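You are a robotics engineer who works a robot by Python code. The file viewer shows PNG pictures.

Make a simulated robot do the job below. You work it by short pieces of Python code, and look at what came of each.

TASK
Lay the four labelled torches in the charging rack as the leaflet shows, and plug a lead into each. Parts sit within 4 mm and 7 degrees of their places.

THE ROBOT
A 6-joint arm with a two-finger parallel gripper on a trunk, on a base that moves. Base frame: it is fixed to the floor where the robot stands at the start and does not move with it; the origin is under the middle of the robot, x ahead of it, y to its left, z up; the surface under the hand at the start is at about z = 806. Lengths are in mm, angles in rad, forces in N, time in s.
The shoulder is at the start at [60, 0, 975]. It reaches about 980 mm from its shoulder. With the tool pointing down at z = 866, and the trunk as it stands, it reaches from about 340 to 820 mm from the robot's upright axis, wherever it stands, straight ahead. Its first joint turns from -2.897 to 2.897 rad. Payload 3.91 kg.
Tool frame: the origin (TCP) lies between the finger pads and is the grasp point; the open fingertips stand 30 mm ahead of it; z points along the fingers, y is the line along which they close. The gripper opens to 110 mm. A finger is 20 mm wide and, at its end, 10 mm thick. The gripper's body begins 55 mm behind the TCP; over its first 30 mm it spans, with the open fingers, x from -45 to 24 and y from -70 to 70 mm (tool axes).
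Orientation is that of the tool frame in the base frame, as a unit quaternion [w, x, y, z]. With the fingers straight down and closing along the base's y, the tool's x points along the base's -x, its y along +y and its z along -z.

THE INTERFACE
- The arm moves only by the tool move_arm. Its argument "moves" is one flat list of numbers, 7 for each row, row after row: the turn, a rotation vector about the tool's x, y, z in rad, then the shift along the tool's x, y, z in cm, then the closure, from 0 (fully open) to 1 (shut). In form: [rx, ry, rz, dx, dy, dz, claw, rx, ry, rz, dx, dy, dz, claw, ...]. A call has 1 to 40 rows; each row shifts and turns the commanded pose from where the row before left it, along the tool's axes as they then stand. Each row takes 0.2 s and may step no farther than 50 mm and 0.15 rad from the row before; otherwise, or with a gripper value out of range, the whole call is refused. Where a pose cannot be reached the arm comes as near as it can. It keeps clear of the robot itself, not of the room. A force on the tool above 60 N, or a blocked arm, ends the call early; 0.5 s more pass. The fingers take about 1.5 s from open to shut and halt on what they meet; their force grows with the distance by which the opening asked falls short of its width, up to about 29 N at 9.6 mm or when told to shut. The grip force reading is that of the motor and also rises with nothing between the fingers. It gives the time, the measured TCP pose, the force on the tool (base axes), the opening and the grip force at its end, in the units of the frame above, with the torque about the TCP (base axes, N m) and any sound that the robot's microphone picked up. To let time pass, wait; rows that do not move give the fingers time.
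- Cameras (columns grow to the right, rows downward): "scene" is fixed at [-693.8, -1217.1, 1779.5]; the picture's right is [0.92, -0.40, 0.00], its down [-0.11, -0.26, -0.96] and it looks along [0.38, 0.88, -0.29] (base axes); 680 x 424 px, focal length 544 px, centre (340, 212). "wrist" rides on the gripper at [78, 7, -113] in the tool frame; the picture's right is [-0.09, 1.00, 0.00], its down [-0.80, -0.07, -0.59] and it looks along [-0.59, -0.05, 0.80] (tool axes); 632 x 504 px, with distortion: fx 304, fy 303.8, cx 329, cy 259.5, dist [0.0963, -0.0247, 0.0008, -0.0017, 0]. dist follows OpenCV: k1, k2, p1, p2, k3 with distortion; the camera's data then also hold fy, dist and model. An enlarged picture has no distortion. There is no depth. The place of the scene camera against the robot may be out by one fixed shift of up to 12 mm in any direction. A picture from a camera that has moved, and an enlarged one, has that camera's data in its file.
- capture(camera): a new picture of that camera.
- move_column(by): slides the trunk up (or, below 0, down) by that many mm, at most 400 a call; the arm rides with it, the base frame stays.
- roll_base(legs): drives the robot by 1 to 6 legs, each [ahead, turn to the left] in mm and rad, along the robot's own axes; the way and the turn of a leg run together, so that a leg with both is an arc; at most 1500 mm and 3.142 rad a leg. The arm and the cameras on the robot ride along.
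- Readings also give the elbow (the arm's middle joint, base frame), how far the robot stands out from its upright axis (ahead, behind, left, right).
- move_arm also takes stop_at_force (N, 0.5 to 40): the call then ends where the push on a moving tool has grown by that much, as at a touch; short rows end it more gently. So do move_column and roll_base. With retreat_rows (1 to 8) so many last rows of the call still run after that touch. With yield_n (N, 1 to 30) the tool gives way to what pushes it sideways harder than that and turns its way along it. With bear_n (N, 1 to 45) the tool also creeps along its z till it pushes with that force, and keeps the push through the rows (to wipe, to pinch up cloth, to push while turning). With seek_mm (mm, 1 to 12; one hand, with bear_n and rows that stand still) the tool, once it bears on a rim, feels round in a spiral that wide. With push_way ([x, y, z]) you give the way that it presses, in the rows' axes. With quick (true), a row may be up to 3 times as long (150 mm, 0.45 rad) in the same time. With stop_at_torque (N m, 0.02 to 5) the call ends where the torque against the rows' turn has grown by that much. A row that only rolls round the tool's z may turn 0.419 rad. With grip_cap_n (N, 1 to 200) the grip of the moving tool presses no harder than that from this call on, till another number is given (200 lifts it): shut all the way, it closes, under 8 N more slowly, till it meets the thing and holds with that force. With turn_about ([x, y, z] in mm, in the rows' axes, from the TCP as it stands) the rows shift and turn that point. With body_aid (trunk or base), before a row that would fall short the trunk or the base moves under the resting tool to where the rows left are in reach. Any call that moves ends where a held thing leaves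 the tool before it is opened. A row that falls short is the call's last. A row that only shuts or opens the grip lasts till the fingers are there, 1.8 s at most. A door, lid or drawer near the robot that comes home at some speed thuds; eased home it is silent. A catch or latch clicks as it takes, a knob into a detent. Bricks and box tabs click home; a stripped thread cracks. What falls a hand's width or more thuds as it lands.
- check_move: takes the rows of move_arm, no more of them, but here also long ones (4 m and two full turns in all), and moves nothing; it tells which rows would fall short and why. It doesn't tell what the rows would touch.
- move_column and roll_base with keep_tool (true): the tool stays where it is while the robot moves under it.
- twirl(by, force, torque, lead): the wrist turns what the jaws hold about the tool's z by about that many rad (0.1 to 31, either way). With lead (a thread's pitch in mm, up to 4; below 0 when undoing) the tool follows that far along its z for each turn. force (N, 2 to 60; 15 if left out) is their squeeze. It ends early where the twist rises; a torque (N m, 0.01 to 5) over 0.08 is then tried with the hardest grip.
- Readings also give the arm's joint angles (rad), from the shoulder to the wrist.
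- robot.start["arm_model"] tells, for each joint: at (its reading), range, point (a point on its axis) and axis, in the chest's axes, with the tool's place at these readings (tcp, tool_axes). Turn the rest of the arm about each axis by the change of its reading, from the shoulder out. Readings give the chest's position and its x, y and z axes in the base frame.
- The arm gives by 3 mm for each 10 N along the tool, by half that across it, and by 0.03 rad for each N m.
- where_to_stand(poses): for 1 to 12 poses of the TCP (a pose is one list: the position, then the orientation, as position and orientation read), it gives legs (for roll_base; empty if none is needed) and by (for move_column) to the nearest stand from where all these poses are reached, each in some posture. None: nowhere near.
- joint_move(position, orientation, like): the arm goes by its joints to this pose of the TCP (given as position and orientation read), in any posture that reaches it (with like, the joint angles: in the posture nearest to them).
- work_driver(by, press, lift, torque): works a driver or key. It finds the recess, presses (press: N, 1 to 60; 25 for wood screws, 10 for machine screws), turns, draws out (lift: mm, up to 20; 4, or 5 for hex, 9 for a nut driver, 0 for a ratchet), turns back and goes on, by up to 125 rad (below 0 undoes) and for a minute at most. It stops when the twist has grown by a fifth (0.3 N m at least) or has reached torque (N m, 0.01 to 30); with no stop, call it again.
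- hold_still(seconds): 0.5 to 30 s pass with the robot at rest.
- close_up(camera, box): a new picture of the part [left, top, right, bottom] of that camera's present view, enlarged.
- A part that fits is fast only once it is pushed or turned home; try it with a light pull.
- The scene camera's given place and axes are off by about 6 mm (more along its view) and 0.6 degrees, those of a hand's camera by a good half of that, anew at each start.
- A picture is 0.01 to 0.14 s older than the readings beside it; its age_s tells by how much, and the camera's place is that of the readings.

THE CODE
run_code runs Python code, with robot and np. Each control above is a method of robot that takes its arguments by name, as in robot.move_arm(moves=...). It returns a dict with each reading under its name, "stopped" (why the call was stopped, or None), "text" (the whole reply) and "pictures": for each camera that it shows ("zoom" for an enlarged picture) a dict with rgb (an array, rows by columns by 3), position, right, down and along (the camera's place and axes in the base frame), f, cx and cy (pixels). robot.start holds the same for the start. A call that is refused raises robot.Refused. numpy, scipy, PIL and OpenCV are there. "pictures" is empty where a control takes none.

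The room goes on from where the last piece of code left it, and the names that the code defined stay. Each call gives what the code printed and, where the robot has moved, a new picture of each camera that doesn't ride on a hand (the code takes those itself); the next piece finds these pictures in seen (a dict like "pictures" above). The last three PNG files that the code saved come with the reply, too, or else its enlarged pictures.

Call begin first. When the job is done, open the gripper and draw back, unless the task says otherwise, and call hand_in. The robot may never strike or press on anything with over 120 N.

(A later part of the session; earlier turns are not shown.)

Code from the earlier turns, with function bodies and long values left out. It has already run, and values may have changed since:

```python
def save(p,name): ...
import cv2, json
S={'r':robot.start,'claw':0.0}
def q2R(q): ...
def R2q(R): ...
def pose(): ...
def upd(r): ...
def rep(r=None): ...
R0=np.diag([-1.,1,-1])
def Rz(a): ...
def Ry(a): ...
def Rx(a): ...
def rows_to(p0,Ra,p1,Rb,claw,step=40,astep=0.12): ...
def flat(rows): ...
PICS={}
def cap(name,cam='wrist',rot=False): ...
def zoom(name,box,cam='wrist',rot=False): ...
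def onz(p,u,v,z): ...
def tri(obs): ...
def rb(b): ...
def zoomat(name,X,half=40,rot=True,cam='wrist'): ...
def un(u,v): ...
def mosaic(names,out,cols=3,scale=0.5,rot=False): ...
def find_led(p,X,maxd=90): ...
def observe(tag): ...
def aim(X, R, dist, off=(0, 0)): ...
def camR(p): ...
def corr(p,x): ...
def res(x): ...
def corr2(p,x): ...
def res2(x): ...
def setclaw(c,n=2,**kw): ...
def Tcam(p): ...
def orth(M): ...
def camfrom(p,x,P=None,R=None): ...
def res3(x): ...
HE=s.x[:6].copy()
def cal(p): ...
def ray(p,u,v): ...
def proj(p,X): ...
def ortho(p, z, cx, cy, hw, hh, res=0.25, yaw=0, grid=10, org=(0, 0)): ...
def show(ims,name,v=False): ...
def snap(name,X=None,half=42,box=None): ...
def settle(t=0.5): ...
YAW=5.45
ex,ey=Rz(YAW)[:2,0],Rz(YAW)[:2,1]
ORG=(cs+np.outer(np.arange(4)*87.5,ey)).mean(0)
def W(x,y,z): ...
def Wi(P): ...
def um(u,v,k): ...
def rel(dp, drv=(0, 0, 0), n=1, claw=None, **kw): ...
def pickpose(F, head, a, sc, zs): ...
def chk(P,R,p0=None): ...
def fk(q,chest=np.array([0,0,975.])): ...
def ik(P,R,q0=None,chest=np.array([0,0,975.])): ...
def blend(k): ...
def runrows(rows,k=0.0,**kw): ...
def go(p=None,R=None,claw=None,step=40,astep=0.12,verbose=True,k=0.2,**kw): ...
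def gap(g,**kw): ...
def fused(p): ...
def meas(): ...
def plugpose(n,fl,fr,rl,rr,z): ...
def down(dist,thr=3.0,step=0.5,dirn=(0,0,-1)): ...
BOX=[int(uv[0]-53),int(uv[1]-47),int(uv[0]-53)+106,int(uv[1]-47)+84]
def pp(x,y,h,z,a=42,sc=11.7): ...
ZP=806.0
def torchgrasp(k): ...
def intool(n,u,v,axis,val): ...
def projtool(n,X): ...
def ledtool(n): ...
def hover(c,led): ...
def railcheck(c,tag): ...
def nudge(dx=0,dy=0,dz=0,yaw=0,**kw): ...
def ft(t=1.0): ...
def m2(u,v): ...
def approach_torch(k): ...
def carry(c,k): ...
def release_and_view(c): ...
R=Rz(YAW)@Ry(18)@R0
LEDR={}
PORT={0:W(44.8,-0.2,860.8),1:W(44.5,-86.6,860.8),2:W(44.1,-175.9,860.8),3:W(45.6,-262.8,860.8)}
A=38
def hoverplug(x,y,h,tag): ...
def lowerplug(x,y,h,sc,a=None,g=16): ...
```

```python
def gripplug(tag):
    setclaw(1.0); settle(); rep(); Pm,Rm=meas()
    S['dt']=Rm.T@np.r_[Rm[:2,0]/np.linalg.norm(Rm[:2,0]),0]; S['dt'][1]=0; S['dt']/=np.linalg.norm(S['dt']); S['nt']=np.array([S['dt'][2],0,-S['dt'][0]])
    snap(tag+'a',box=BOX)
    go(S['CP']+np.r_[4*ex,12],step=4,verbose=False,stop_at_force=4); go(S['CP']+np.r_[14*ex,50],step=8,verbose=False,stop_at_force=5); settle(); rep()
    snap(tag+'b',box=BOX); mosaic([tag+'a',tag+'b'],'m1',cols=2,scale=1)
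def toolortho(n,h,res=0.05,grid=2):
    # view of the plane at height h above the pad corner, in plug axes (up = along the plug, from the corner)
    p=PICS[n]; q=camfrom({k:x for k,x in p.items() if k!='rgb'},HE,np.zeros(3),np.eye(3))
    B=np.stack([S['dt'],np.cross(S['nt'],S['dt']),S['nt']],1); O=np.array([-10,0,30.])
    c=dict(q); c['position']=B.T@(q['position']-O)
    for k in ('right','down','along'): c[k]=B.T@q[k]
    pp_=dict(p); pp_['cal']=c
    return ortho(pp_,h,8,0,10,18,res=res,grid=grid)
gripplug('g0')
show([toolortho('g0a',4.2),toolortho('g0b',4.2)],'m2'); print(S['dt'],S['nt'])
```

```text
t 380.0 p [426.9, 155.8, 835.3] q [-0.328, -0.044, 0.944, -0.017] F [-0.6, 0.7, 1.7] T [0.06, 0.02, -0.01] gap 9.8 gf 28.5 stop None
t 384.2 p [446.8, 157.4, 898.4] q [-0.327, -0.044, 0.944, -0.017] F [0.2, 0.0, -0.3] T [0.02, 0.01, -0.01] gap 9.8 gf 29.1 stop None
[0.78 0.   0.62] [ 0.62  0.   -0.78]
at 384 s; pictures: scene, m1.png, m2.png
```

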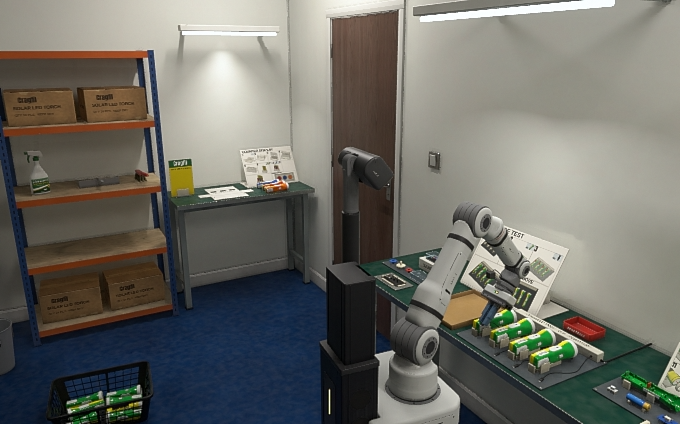

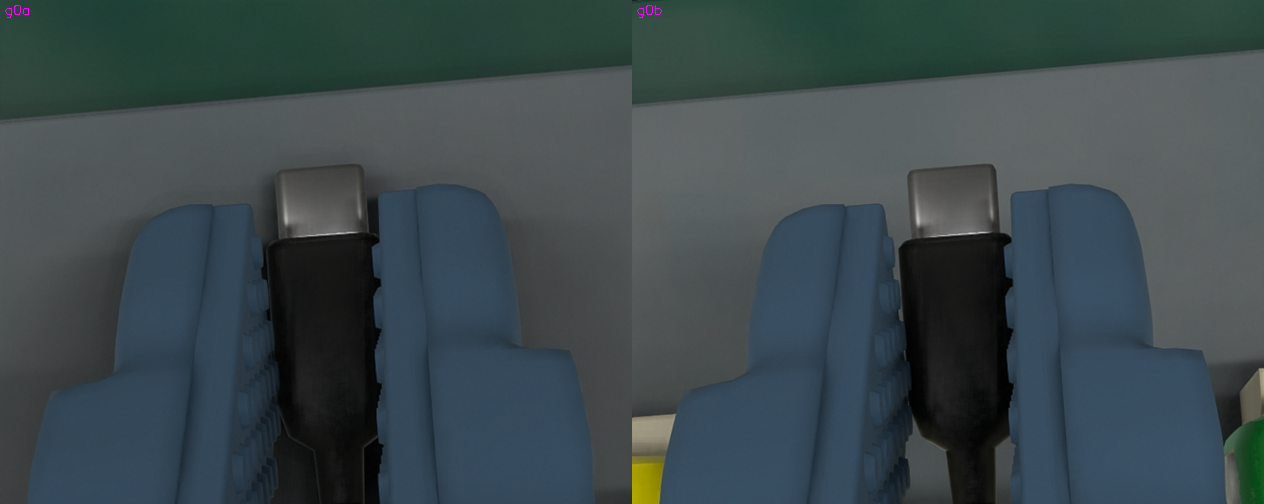

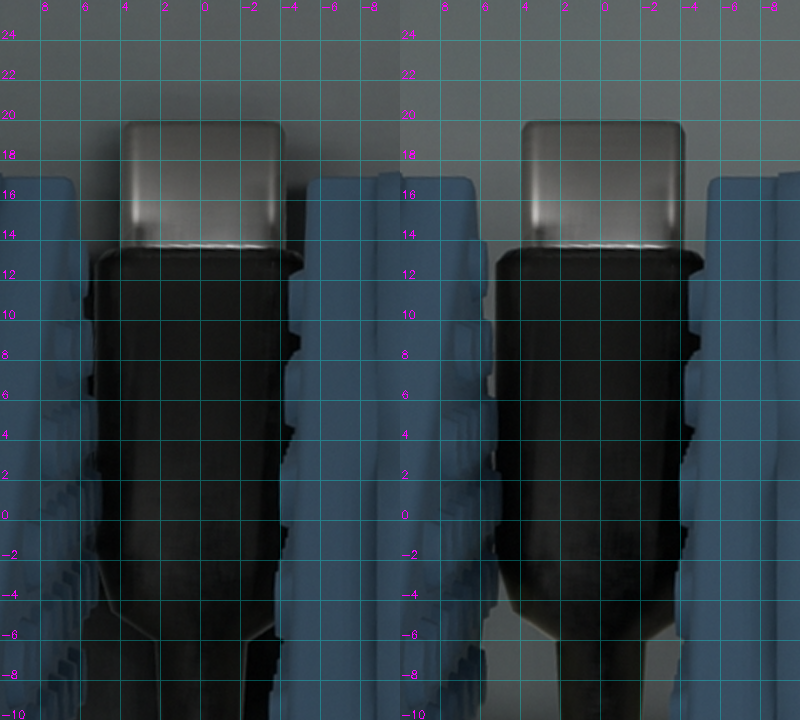

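```python
def settip(s,y,h=3.0):
    S['tip']=np.array([-10,0,30.])+S['dt']*s+S['nt']*h+np.cross(S['nt'],S['dt'])*y
    S['a']=np.degrees(np.arctan2(S['dt'][2],S['dt'][0])); print('tip',S['tip'],'a',S['a'])
settip(20.0,-0.15)
def tippose(T,yaw,pitch):
    R=Rz(YAW+yaw)@Ry(pitch)@R0; return np.array(T)-R@S['tip'],R
def route(c):
    y0=-87.5*c
    wps=[((-65,y0-45,885),10,25),((-35,y0-50,895),35,0),((0,y0-45,900),60,-22),((30,y0-20,900),82,-42)]
    return [tippose(W(*t),yw,pt) for t,yw,pt in wps]+[tippose(PORT[c]+[0,0,22],90,S['a']-90)]
q=None
for P,R in route(0):
    q,e=ik(P,R,q); print(Wi(P),q,round(e,2),'cam low',Wi(P+R@[100,0,-126]))
def runroute(c):
    for P,R in route(c):
        r=go(P,R,step=12,astep=0.09,verbose=False); rep()
        if r['stopped']: break
    settle()
    snap('i0'); snap('i0z',box=BOX); mosaic(['i0','i0z'],'m1',cols=2,scale=1,rot=True)
    zoomat('s1',W(60,-87.5*c-40,890),45,rot=False,cam='scene')
runroute(0)
```

```text
tip [ 7.56  0.15 40.04] a 38.28460026229417
[-41.57 -41.02 918.09] [-0.36  0.46  0.    1.82  0.04  1.29  0.07] 0.0 cam low [ -78.38  -47.51 1074.55]
[-28.72 -45.79 935.04] [-0.36  0.25  0.    2.03  0.    0.86 -0.34] 0.0 cam low [-110.64 -103.15 1061.04]
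[ -3.87 -52.   939.95] [-0.2   0.21  0.    2.12  0.53  0.64 -1.34] 0.0 cam low [ -73.82 -173.17 1019.32]
[ 27.2  -40.99 934.81] [-0.06  0.38  0.    2.01  0.97  0.93 -2.14] 0.0 cam low [   5.13 -198.07  961.53]
[ 44.95 -26.94 913.54] [-0.05  0.53  0.    1.92  1.07  1.1  -2.35] 0.0 cam low [  44.95 -187.8   913.11]
t 385.4 p [458.8, 159.2, 918.2] q [-0.212, -0.131, 0.968, -0.032] F [0.6, 0.3, 0.4] T [-0.01, 0.0, -0.01] gap 9.8 gf 29.2 stop None
t 387.1 p [472.6, 156.8, 935.9] q [0.003, -0.347, 0.938, -0.002] F [-0.2, -0.4, 0.4] T [0.01, -0.01, 0.02] gap 9.8 gf 28.7 stop None
t 388.7 p [496.7, 152.8, 940.2] q [0.16, -0.53, 0.827, 0.1] F [-0.1, 0.5, -0.2] T [0.01, 0.03, -0.04] gap 9.8 gf 29.0 stop None
t 390.5 p [528.1, 166.4, 934.9] q [0.258, -0.646, 0.674, 0.247] F [0.6, -0.9, -0.1] T [0.04, 0.02, -0.05] gap 9.8 gf 28.7 stop None
t 391.5 p [544.0, 182.8, 915.2] q [-0.293, 0.667, -0.606, -0.32] F [0.1, -0.6, 0.2] T [0.04, -0.02, 0.05] gap 9.8 gf 29.1 stop None
at 392 s; pictures: scene, m1.png, s1.png
```

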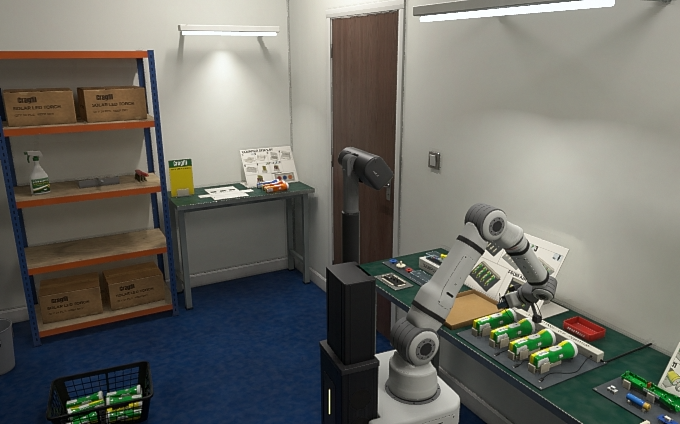

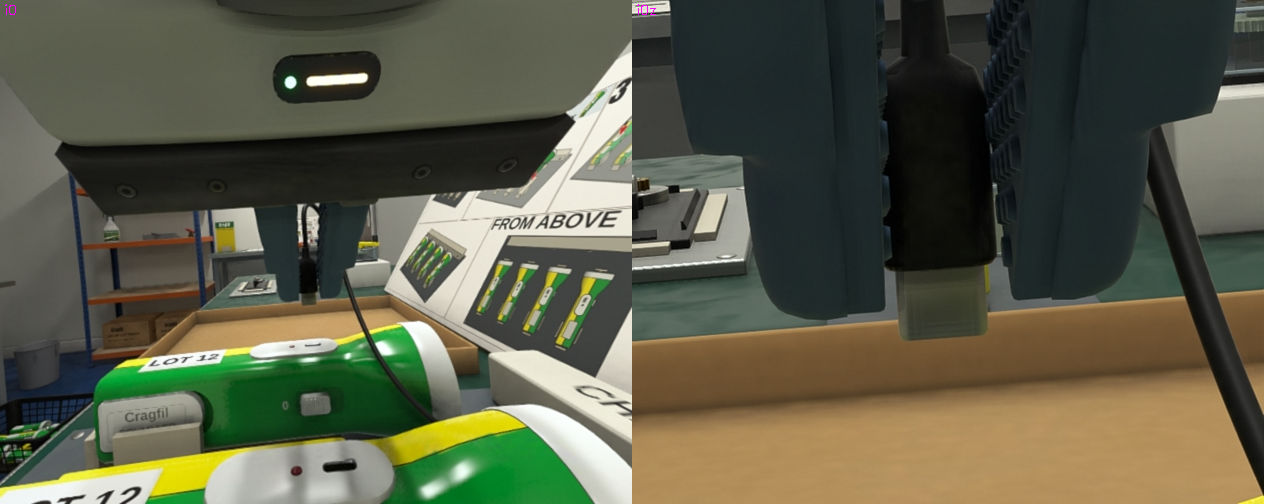

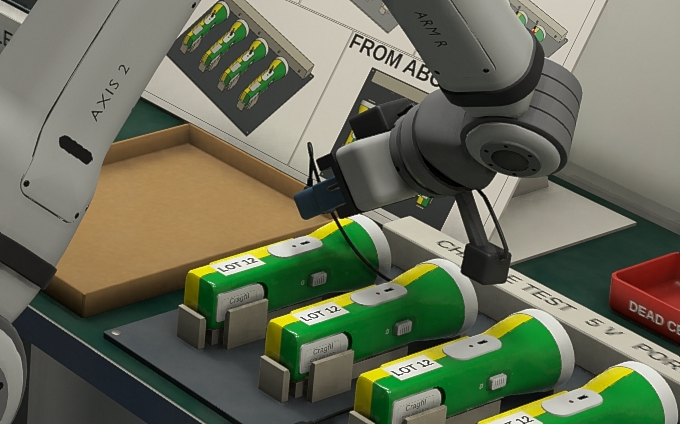

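```python
def stadium(L,Wd,n=10):
    r=Wd/2; a=np.linspace(-np.pi/2,np.pi/2,n)
    return np.r_[np.c_[L/2-r+r*np.cos(a),r*np.sin(a)],np.c_[-(L/2-r)-r*np.cos(a),-r*np.sin(a)]]
IBOX=[BOX[0],BOX[1]-22,BOX[2],BOX[3]-22]
def look(c,tag='i1',out='m1'):
    settle(); p=snap(tag,box=IBOX); P,R=fused(p); T=P+R@S['tip']
    print('tip-port (rack axes)',Wi(T)-Wi(PORT[c]),'axis',Rz(-YAW)@R@S['dt'],'wide',Rz(-YAW)@R[:,1])
    s=3; im=cv2.resize(p['rgb'],None,fx=s,fy=s,interpolation=cv2.INTER_CUBIC); raw=im.copy()
    def poly(X,col): cv2.polylines(im,[((proj(p,X)+0.5)*s-0.5).round().astype(np.int32)],True,col,1,cv2.LINE_AA)
    st=stadium(9.1,3.4); poly([PORT[c]+np.r_[a*ex+b*ey,0] for a,b in st],(255,0,0))
    st=stadium(8.25,2.4); poly([T+R@(np.array([0,1,0])*a+S['nt']*b) for a,b in st],(0,255,255))
    poly([np.r_[(T+R@(np.array([0,1,0])*a+S['nt']*b))[:2],PORT[c][2]] for a,b in st],(0,120,255))
    u,v=(proj(p,T)[0]*s).astype(int); x0=max(u-420,0); y0=max(v-330,0)
    show([raw[y0:y0+480,x0:x0+900][::-1,::-1],im[y0:y0+480,x0:x0+900][::-1,::-1]],out,v=True)
    return p
def findport(p,c,dbg=False):
    # dark slot on the white panel
    im=p['rgb'].astype(float); g=im.mean(2); u0,v0=proj(p,PORT[c])[0]
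    x0,x1,y0,y1=int(u0-75),int(u0+75),int(v0-24),int(v0+24)
    sub=g[max(y0,0):y1,x0:x1]; bg=np.percentile(sub,70); m=(sub<0.55*bg).astype(np.uint8)
    n,lab,st,cen=cv2.connectedComponentsWithStats(m)
    best=[i for i in range(1,n) if 75<st[i,2]<115 and st[i,3]<30]
    if not best: return None
    i=min(best,key=lambda i:abs(cen[i][1]+max(y0,0)-v0)); mm=(lab==i).astype(np.uint8)
    h=cv2.convexHull(cv2.findContours(mm,cv2.RETR_EXTERNAL,cv2.CHAIN_APPROX_NONE)[0][0]); M=cv2.moments(h)
    return M['m10']/M['m00']+x0,M['m01']/M['m00']+max(y0,0),st[i,2],st[i,3]
def portview(p,c):
    b=findport(p,c)
    if b is None: print('port not found'); return
    o,d=ray(p,b[0],b[1]); X=o+d*((PORT[c]-o)[:2]@ey)/(d[:2]@ey)
    print('port seen (at mapped Y) minus mapped',Wi(X)-Wi(PORT[c]),b); return X
RI=Rz(YAW+90)@Ry(S['a']-90)@R0
go(PORT[0]+[0,0,10]-RI@S['tip'],RI,step=3,k=0.6,verbose=False,stop_at_force=3)
go(PORT[0]+[0,0,5]-RI@S['tip'],RI,step=2,k=0.0,verbose=False,stop_at_force=3)
p=look(0); portview(p,0)
```

```text
tip-port (rack axes) [0.61 0.01 4.43] axis [ 0.01  0.   -1.  ] wide [-1.    0.   -0.01]
port seen (at mapped Y) minus mapped [0.33 0.   0.57] (319.673835125448, 257.16592873708623, np.int32(98), np.int32(16))
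at 395 s; pictures: scene, m1.png
```

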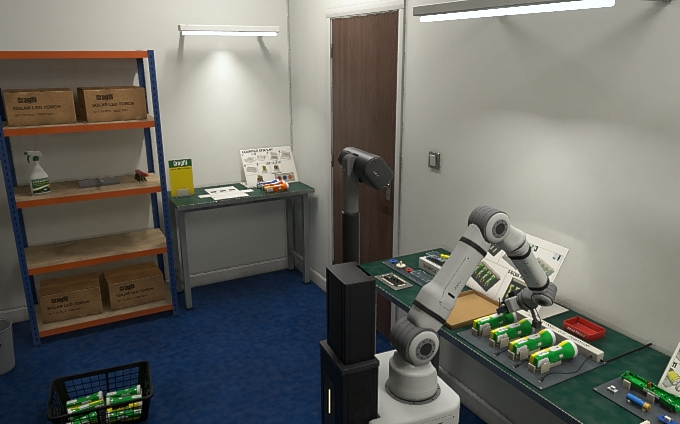

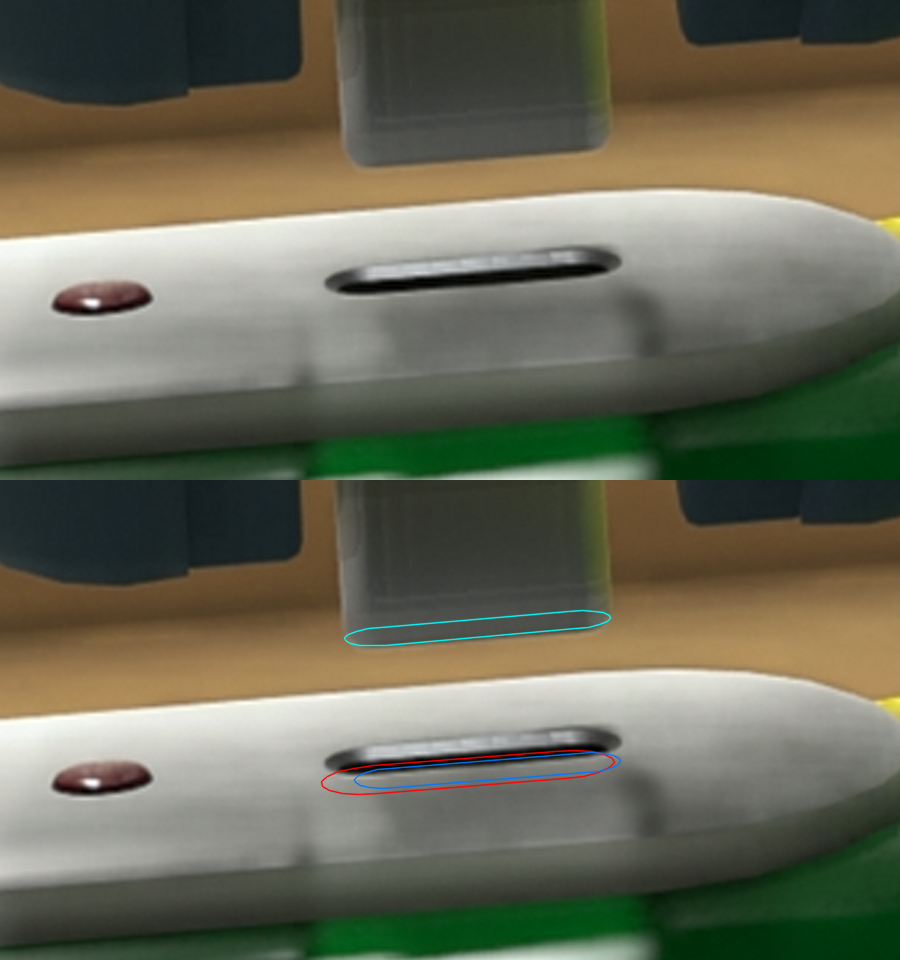

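```python
nudge(-0.3,0,0)
r=down(8,thr=2.5,step=0.3); print(r['text'][:300]); print(ft())
p=look(0)
```

```text
t 400.1 p [543.7, 183.9, 891.5] q [-0.296, 0.666, -0.604, -0.322] F [0.2, 0.3, 1.0] T [0.0, -0.01, 0.0] gap 9.8 gf 29.5 stop stopped in row 23: the force on the tool changed by as much as was asked; the commanded pose now lies on the row's line, as far along as the tool got
t: 400.1
position: [543.7, 183.9, 891.5]
orientation: [-0.296, 0.666, -0.604, -0.322]
ft_force: [0.2, 0.3, 1.0]
ft_torque: [0.0, -0.01, 0.0]
finger_gap: 9.8
grip_force: 29.5
joint angles: [-0.045, 0.567, 0.0, 1.934, 1.103, 1.077, -2.403]
elbow: [306.6, 10.5, 1293.0]
joints allow a turn about the too
(array([-0.22, -0.18,  0.  ]), array([ -2.85, -29.86,   0.  ]))
tip-port (rack axes) [-0.33  0.68 -0.36] axis [ 0.  0. -1.] wide [-1.  0. -0.]
at 402 s; pictures: scene, m1.png
```

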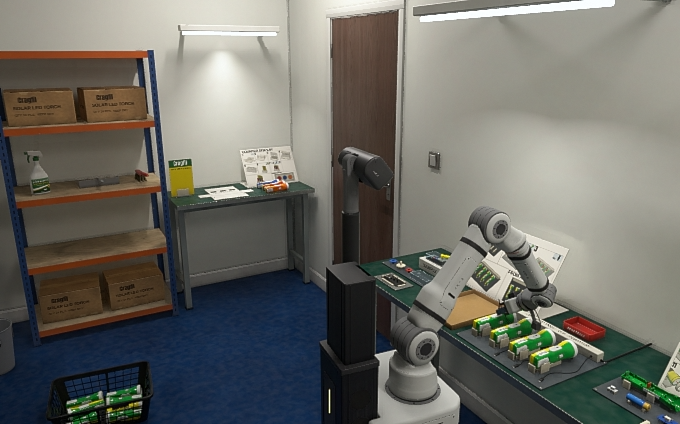

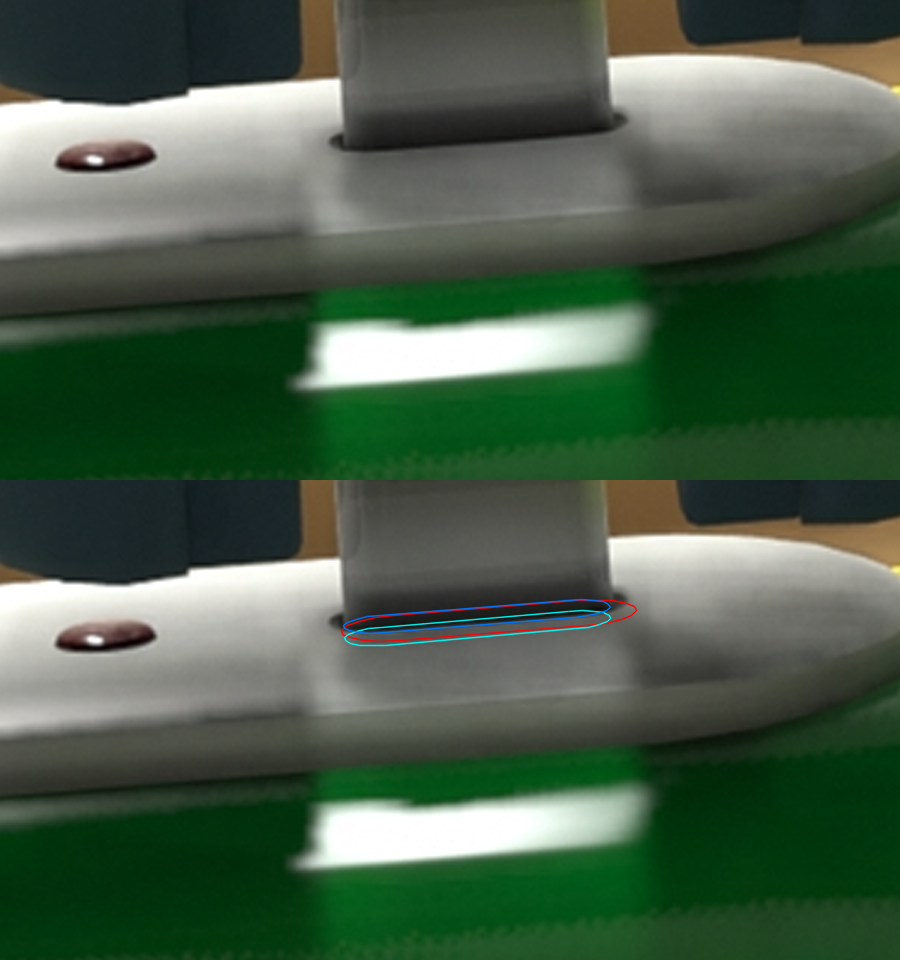

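```python
def tipnow(c):
    P,R=meas(); return Wi(P+R@S['tip'])-Wi(PORT[c])
for i in range(6):
    nudge(dz=-0.8); F,T=ft(0.6); print(tipnow(0),F,T,S['r']['text'].split('\n')[-1][:80] if 'sound' in S['r']['text'] else '')
    if F[2]>7 or np.abs(F[:2]).max()>4: break
p=look(0)
```

```text
[ 0.25  1.21 -0.18] [-0.18  1.22  2.1 ] [89.59 -8.55 30.  ] 
[ 0.73  1.3  -0.37] [-1.18 -0.79  4.4 ] [82.49 22.27 10.  ] 
[ 0.56  1.16 -0.36] [-0.01  0.91  5.4 ] [121.36   8.51  40.  ] 
[ 0.56  1.16 -0.36] [-0.97  0.39  4.8 ] [142.22  16.57  40.  ] 
[ 0.14  1.24 -0.85] [0.44 0.36 5.8 ] [173.03  23.67  60.  ] 
[ 0.37  1.01 -1.59] [-0.47  0.35  7.2 ] [200.05  -9.04   0.  ] 
tip-port (rack axes) [ 0.4   1.   -1.56] axis [ 0.    0.01 -1.  ] wide [-1. -0. -0.]
at 408 s; pictures: scene, m1.png
```

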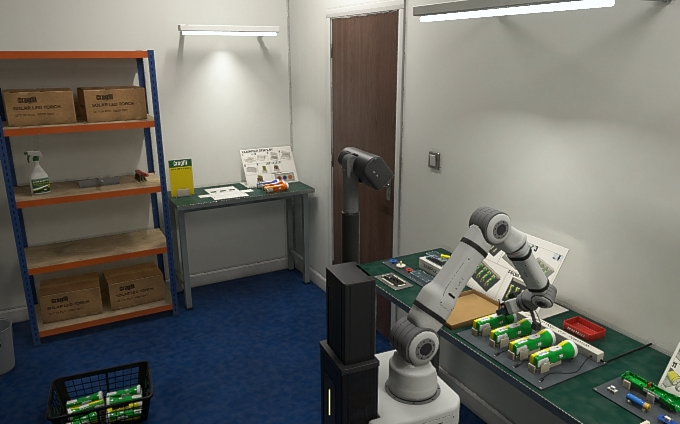

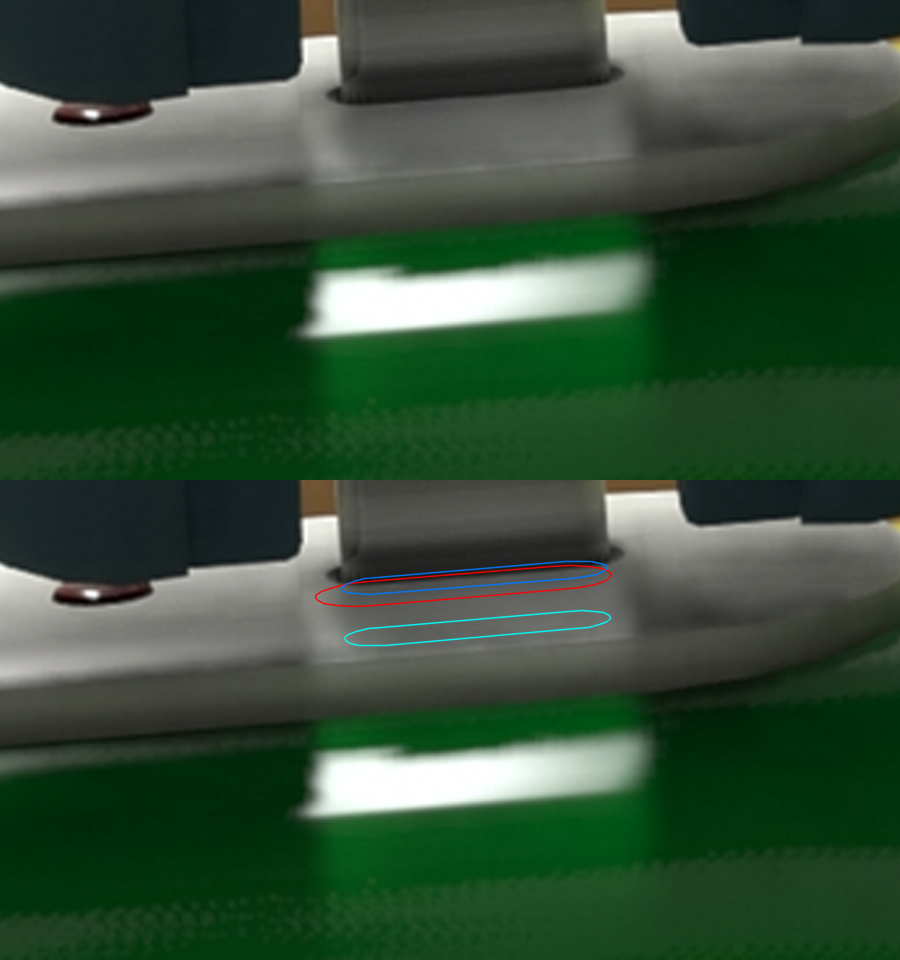

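```python
def push(c,n,fmax,step=0.7):
    for i in range(n):
        r=nudge(dz=-step); t1=r['text']; F,T=ft(0.6); t2=S['r']['text']
        snd=[l for l in (t1+'\n'+t2).split('\n') if 'sound' in l.lower() or 'click' in l.lower() or 'heard' in l.lower()]
        print(tipnow(c),F,T,'ry %.1f'%(T[0]/max(F[2],0.1)),snd)
        if F[2]>fmax or np.abs(F[:2]).max()>5: break
push(0,7,12)
p=look(0); snap('i0z',box=BOX); mosaic(['i0z'],'m2',cols=1,scale=1.5,rot=True)
```

```text
[ 0.58  1.1  -1.5 ] [-0.95  0.59  7.5 ] [238.46  77.7   30.  ] ry 31.8 []
[ 0.67  1.04 -2.79] [-0.98  0.29  8.3 ] [227.55  68.7  -10.  ] ry 27.4 []
[ 0.55  1.02 -2.7 ] [-0.95  1.6   9.3 ] [305.29  41.19  10.  ] ry 32.8 []
[ 0.6   1.01 -2.7 ] [-0.58  1.26 10.3 ] [273.53  24.13  10.  ] ry 26.6 []
[ 0.67  1.14 -4.2 ] [-1.46  0.44  8.4 ] [237.51  67.75  80.  ] ry 28.3 []
[ 0.72  1.33 -4.4 ] [-1.41 -0.07 12.1 ] [277.33  63.95  50.  ] ry 22.9 []
tip-port (rack axes) [ 0.72  1.33 -4.4 ] axis [ 0.    0.01 -1.  ] wide [-1. -0. -0.]
at 414 s; pictures: scene, m1.png, m2.png
```

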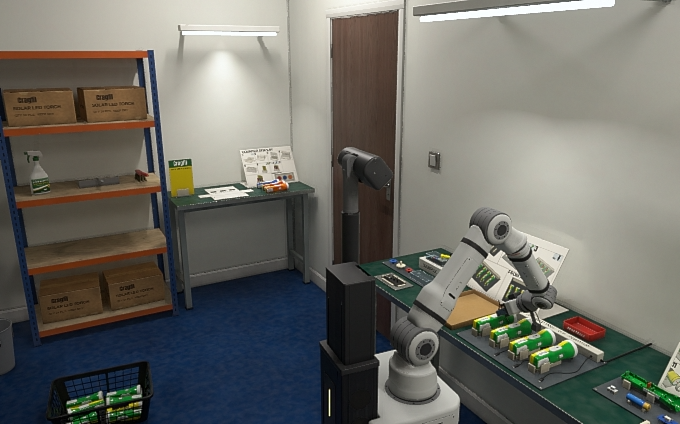

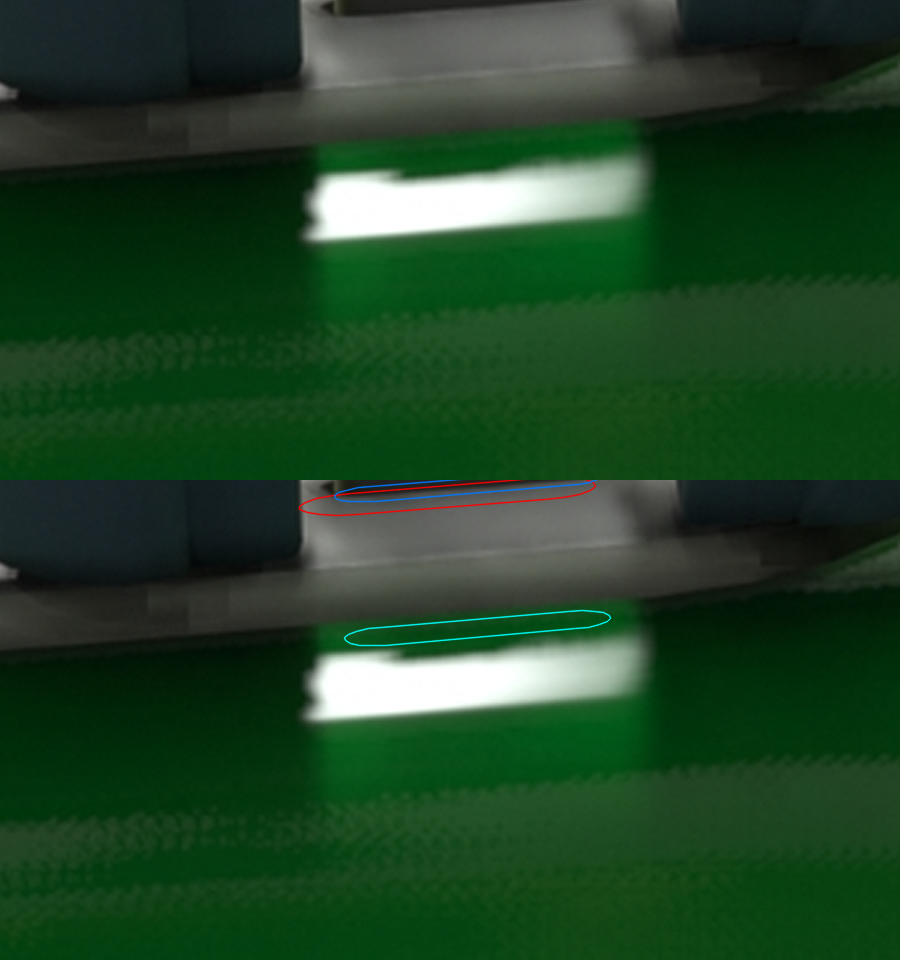

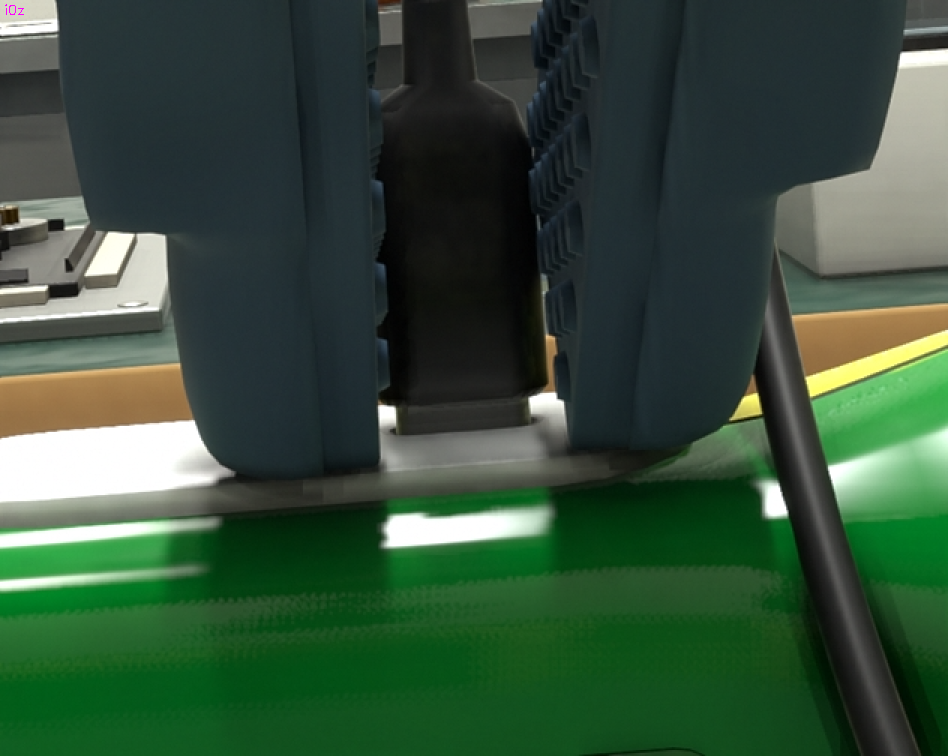

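```python
def unload(c,tol=1.5):
    for i in range(12):
        F,T=ft(0.6)
        if F[2]<tol: break
        nudge(dz=float(np.clip(F[2]*0.25,0.5,2.0)))
    print('unloaded',tipnow(c),F)
def regrip(c,up=4.0,deep=3.0):
    unload(c)
    P0,R0_=meas(); T0=P0+R0_@S['tip']
    gap(16); settle(); snap('j0',box=BOX)
    blend(1.0)
    go(P0+np.r_[deep*ey,up],step=1.5,verbose=False,k=0); print('open',ft(0.6))
    snap('j1',box=BOX)
    setclaw(1.0); settle(); rep(); P1,R1=meas(); S['tip']=R1.T@(T0-P1); print('new tip',S['tip'],ft(0.6))
    snap('j2',box=BOX)
regrip(0)
mosaic(['j0','j1','j2'],'m2',cols=3,scale=0.7,rot=True)
```

```text
unloaded [ 0.87  1.1  -4.36] [-0.17 -0.69  0.1 ]
open (array([ 0.5 , -0.05, -0.2 ]), array([ 35.07, -53.57, -10.  ]))
t 422.4 p [544.7, 185.9, 890.9] q [-0.295, 0.665, -0.605, -0.323] F [-1.1, 0.0, 0.1] T [0.0, -0.01, 0.01] gap 9.9 gf 29.0 stop None
new tip [11.93  0.02 40.26] (array([ 0.97, -0.39, -0.8 ]), array([ 38.87, -13.75, -10.  ]))
at 423 s; pictures: scene, m2.png
```

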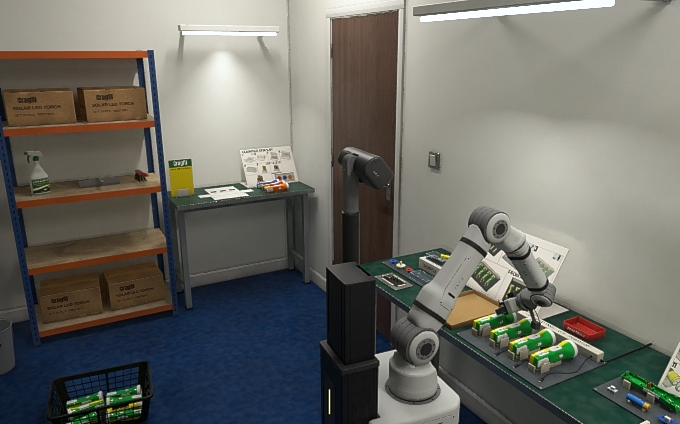

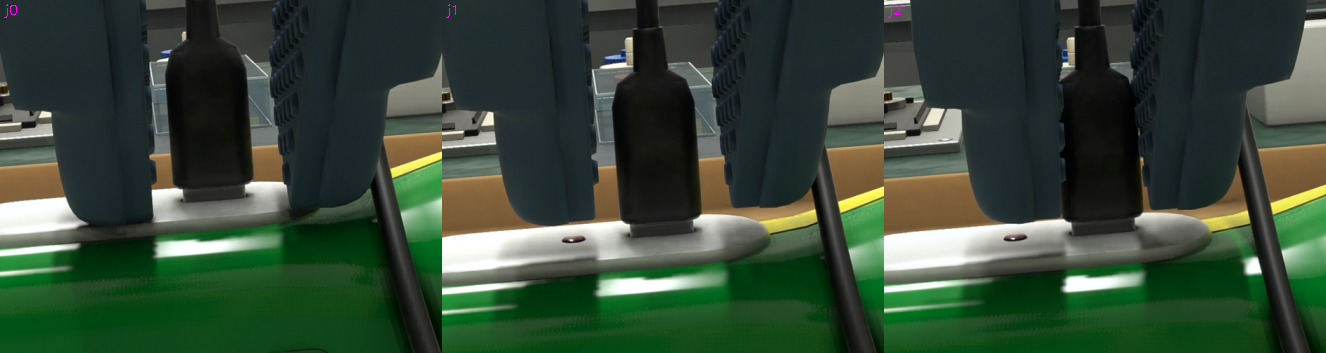

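```python
nudge(dz=-2.0,step=0.7)
push(0,12,18,step=0.8)
snap('i0z',box=BOX); mosaic(['i0z'],'m2',cols=1,scale=1.5,rot=True); print(S['r']['text'])
```

```text
[ 0.53  1.14 -3.89] [ 0.17 -0.32  5.4 ] [132.26  17.52  20.  ] ry 24.5 []
[ 0.54  1.52 -4.21] [-0.89  0.19  7.1 ] [205.74  50.69   0.  ] ry 29.0 []
[ 1.31  1.2  -4.83] [-0.91 -0.01  7.9 ] [219.5   89.56  10.  ] ry 27.8 ['heard: snap']
[ 0.97  0.89 -6.27] [-1.75  0.57  8.7 ] [240.81  -2.88  30.  ] ry 27.7 []
[ 1.05  1.2  -6.21] [-0.04  0.61  8.  ] [200.05  -9.04  20.  ] ry 25.0 []
[ 1.06  1.18 -6.35] [-1.6   1.16  9.2 ] [263.57  25.08  40.  ] ry 28.6 []
[ 1.08  1.18 -6.35] [-0.63  0.76  8.6 ] [232.76  17.97   0.  ] ry 27.1 []
[ 1.01  1.02 -6.9 ] [-1.21 -0.09 11.8 ] [296.29  52.1  -10.  ] ry 25.1 []
[ 1.35  1.02 -7.06] [-1.37  1.44 14.1 ] [365.97  45.45  40.  ] ry 26.0 []
[ 1.18  1.35 -5.44] [-0.94  0.69 17.2 ] [452.71   7.03 -10.  ] ry 26.3 []
[ 1.18  0.77 -7.14] [-0.99  0.19 19.2 ] [508.19  62.01  10.  ] ry 26.5 []
t: 434.8
position: [544.1, 185.8, 889.1]
orientation: [-0.301, 0.663, -0.601, -0.328]
ft_force: [-1.0, 0.1, 19.2]
mean force: [-1.37, 1.3, 19.55]
ft_torque: [0.5, 0.11, 0.01]
finger_gap: 9.9
grip_force: 29.4
joint angles: [-0.045, 0.585, 0.0, 1.929, 1.121, 1.086, -2.421]
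elbow: [310.5, 12.7, 1287.4]
trunk travel left (down, up): [-401.0, 209.0]
robot x, y, heading: [2.8, -0.2, 0.001]
stands out: [617.0, 260.0, 263.0, 263.0]
chest position: [-2.0, -0.2, 976.3]
chest axes: [[1.0, 0.0, 0.0013], [0.0, 1.0, 0.0003], [-0.0013, -0.0003, 1.0]]
at 435 s; pictures: scene, m2.png
```

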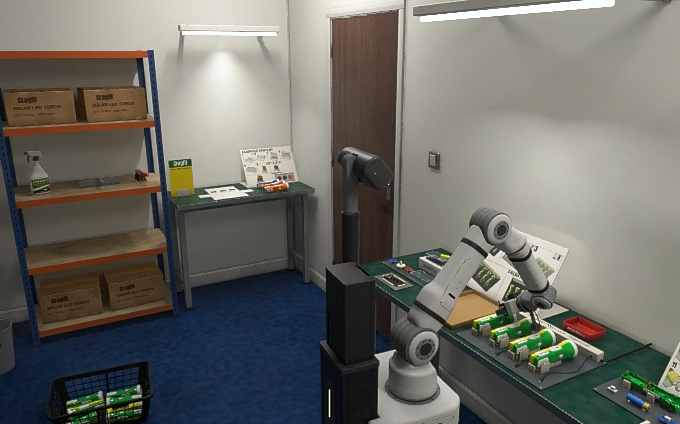

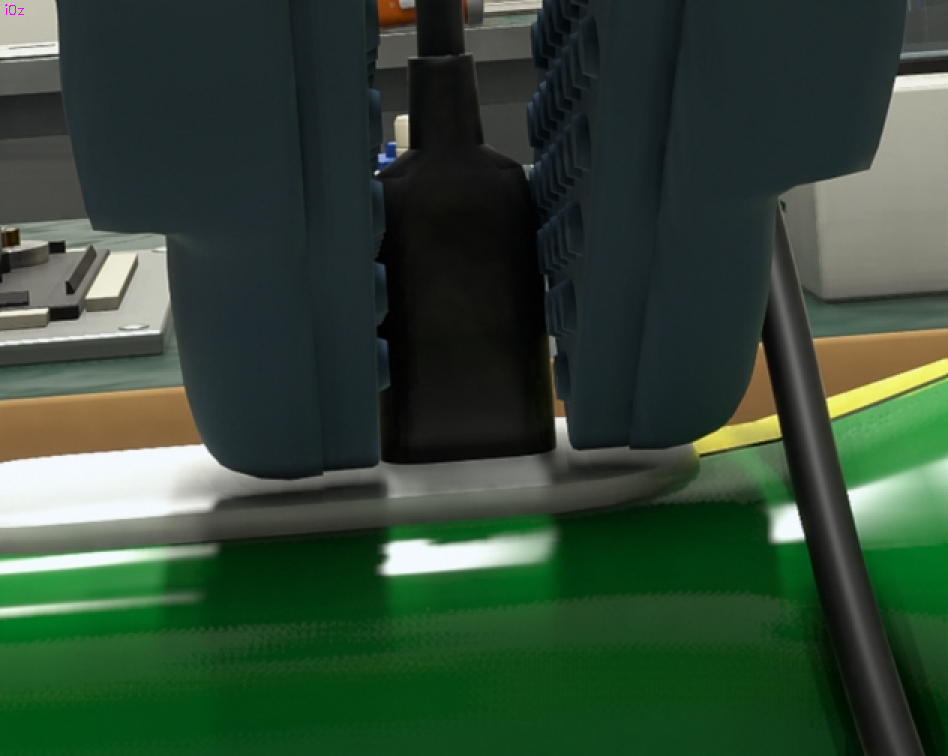

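```python
def leave(c):
    unload(c); gap(18); settle(); blend(1.0)
    r=go(S['CP']+np.r_[-12*ey,2],step=3,verbose=False,stop_at_force=3,k=0); rep()
    if not r['stopped']: r=go(S['CP']+np.r_[-33*ey,12],step=4,verbose=False,stop_at_force=3,k=0); rep()
    settle(); snap('k0'); snap('k0z',PORT[c]+[0,0,25],half=100); mosaic(['k0','k0z'],'m1',cols=2,scale=1,rot=True)
    zoomat('s1',W(60,-87.5*c-40,890),40,rot=False,cam='scene')
leave(0)
```

```text
unloaded [ 0.44  1.16 -6.14] [0.73 0.33 0.4 ]
t 443.0 p [545.2, 173.7, 890.5] q [-0.294, 0.666, -0.605, -0.323] F [0.3, -0.7, -0.5] T [0.02, 0.0, 0.02] gap 17.7 gf 0.1 stop None
t 445.2 p [549.1, 142.3, 902.7] q [-0.293, 0.666, -0.605, -0.324] F [-0.9, 0.1, -0.1] T [0.01, 0.0, -0.01] gap 17.7 gf 0.0 stop None
at 446 s; pictures: scene, m1.png, s1.png
```

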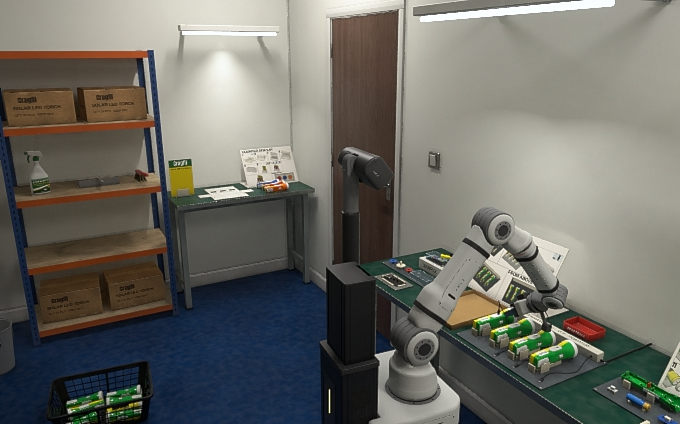

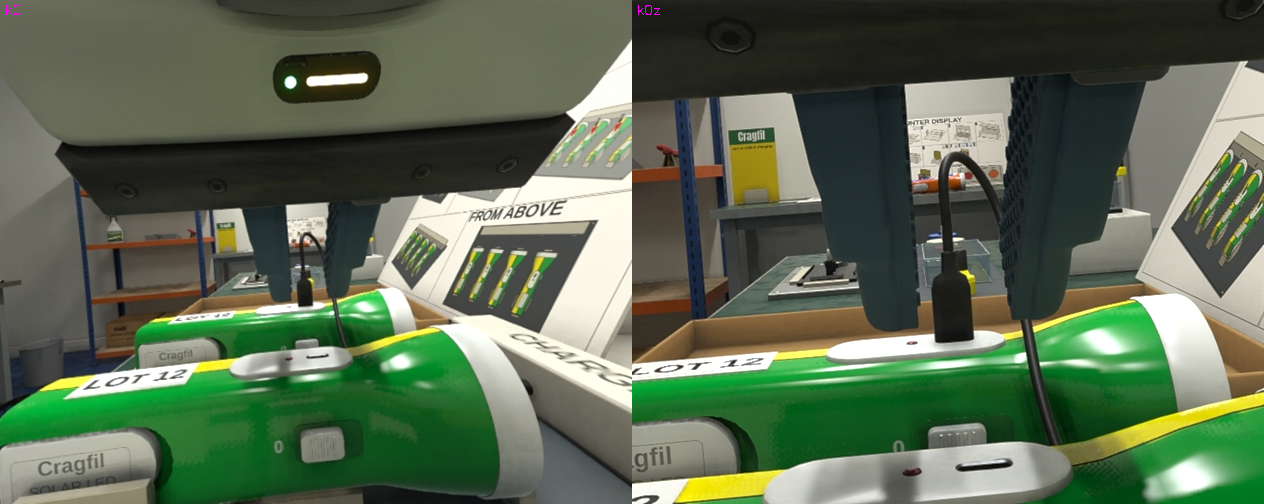

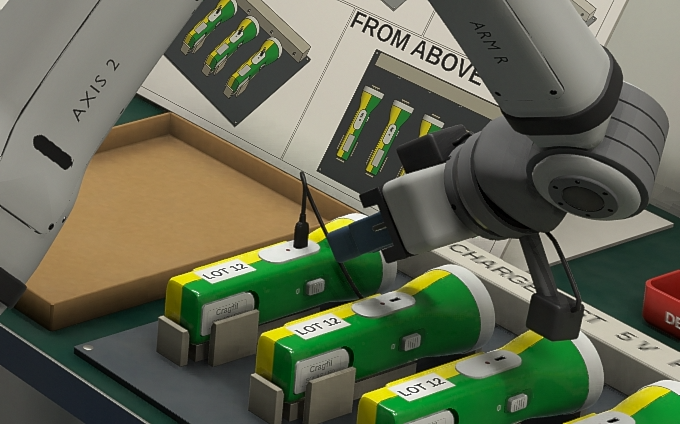

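```python
def back(c):
    go(S['CP']+np.r_[-25*ey,25],step=8,verbose=False,stop_at_force=4)
    go(S['CP']+[0,0,55],step=20,verbose=False)
    y0=-87.5*c
    go(W(30,y0-80,985),Rz(YAW+80)@Ry(-30)@R0,verbose=False)
    go(W(-10,y0-110,985),Rz(YAW+35)@Ry(0)@R0,verbose=False)
    go(W(-50,y0-130,980),Rz(YAW)@Ry(25)@R0,verbose=False); rep()
back(0)
hoverplug(-97,-135,183,'q1')
```

```text
t 453.7 p [459.2, 72.2, 979.1] q [-0.214, -0.045, 0.976, -0.01] F [-0.1, 0.4, 0.6] T [-0.01, -0.03, 0.0] gap 17.7 gf 0.0 stop None
t 459.5 p [425.7, 66.0, 869.4] q [-0.326, -0.07, 0.942, -0.024] F [1.1, 0.6, -0.5] T [-0.03, -0.01, -0.02] gap 29.8 gf 0.0 stop None
at 460 s; pictures: scene, m2.png
```

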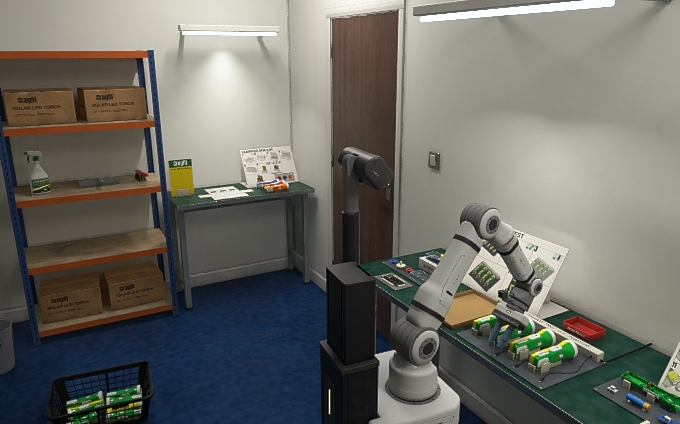

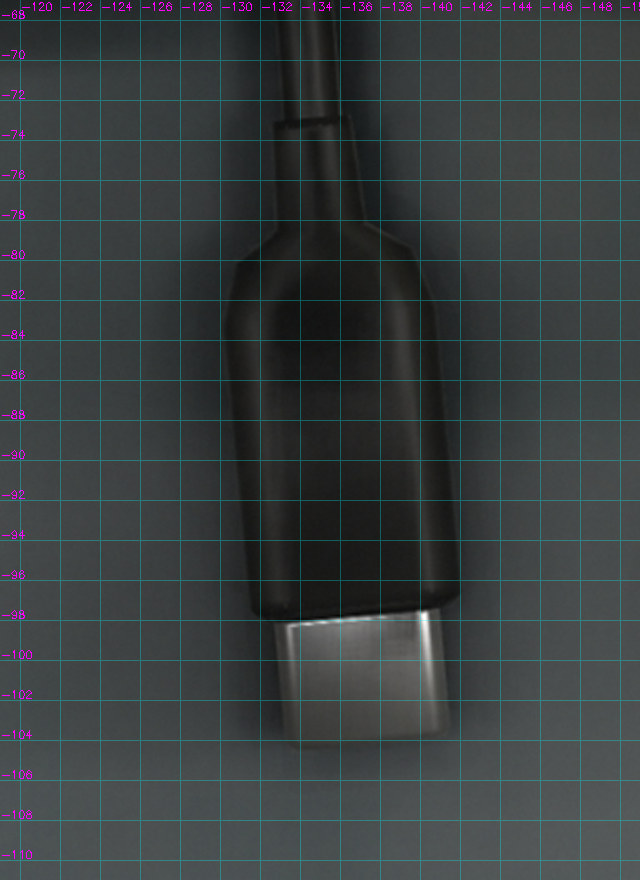

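```python
lowerplug(-97.6,-136.9,185.5,14.5)
Pm,Rm=meas()
if (Pm+Rm@[-10,0,30])[2]<806.8:
    gripplug('g1'); show([toolortho('g1a',4.2),toolortho('g1b',4.2)],'m2')
```

```text
t 468.1 p [436.9, 63.5, 834.8] q [-0.322, -0.09, 0.942, -0.033] F [-0.3, 0.2, 0.9] T [-0.05, 0.0, 0.01] gap 15.7 gf 0.1 stop stopped in row 10: the force on the tool changed by as much as was asked; the commanded pose now lies on the row's line, as far along as the tool got
t 468.1 p [436.9, 63.5, 834.8] q [-0.322, -0.09, 0.942, -0.033] F [-0.3, 0.2, 0.9] T [-0.05, 0.0, 0.01] gap 15.7 gf 0.1 stop stopped in row 10: the force on the tool changed by as much as was asked; the commanded pose now lies on the row's line, as far along as the tool got
corner [ -82.37 -135.97  805.08] (array([-1.  ,  0.09,  0.5 ]), array([-0.95, -9.95, 20.  ]))
t 470.6 p [436.3, 63.6, 835.3] q [-0.32, -0.091, 0.943, -0.029] F [-0.3, -0.3, 0.9] T [0.02, -0.01, 0.02] gap 9.5 gf 28.7 stop None
t 474.8 p [454.8, 65.1, 898.6] q [-0.32, -0.092, 0.943, -0.029] F [0.5, -0.1, 0.6] T [0.01, 0.0, 0.0] gap 9.5 gf 28.8 stop None
at 475 s; pictures: scene, m1.png, m2.png
```

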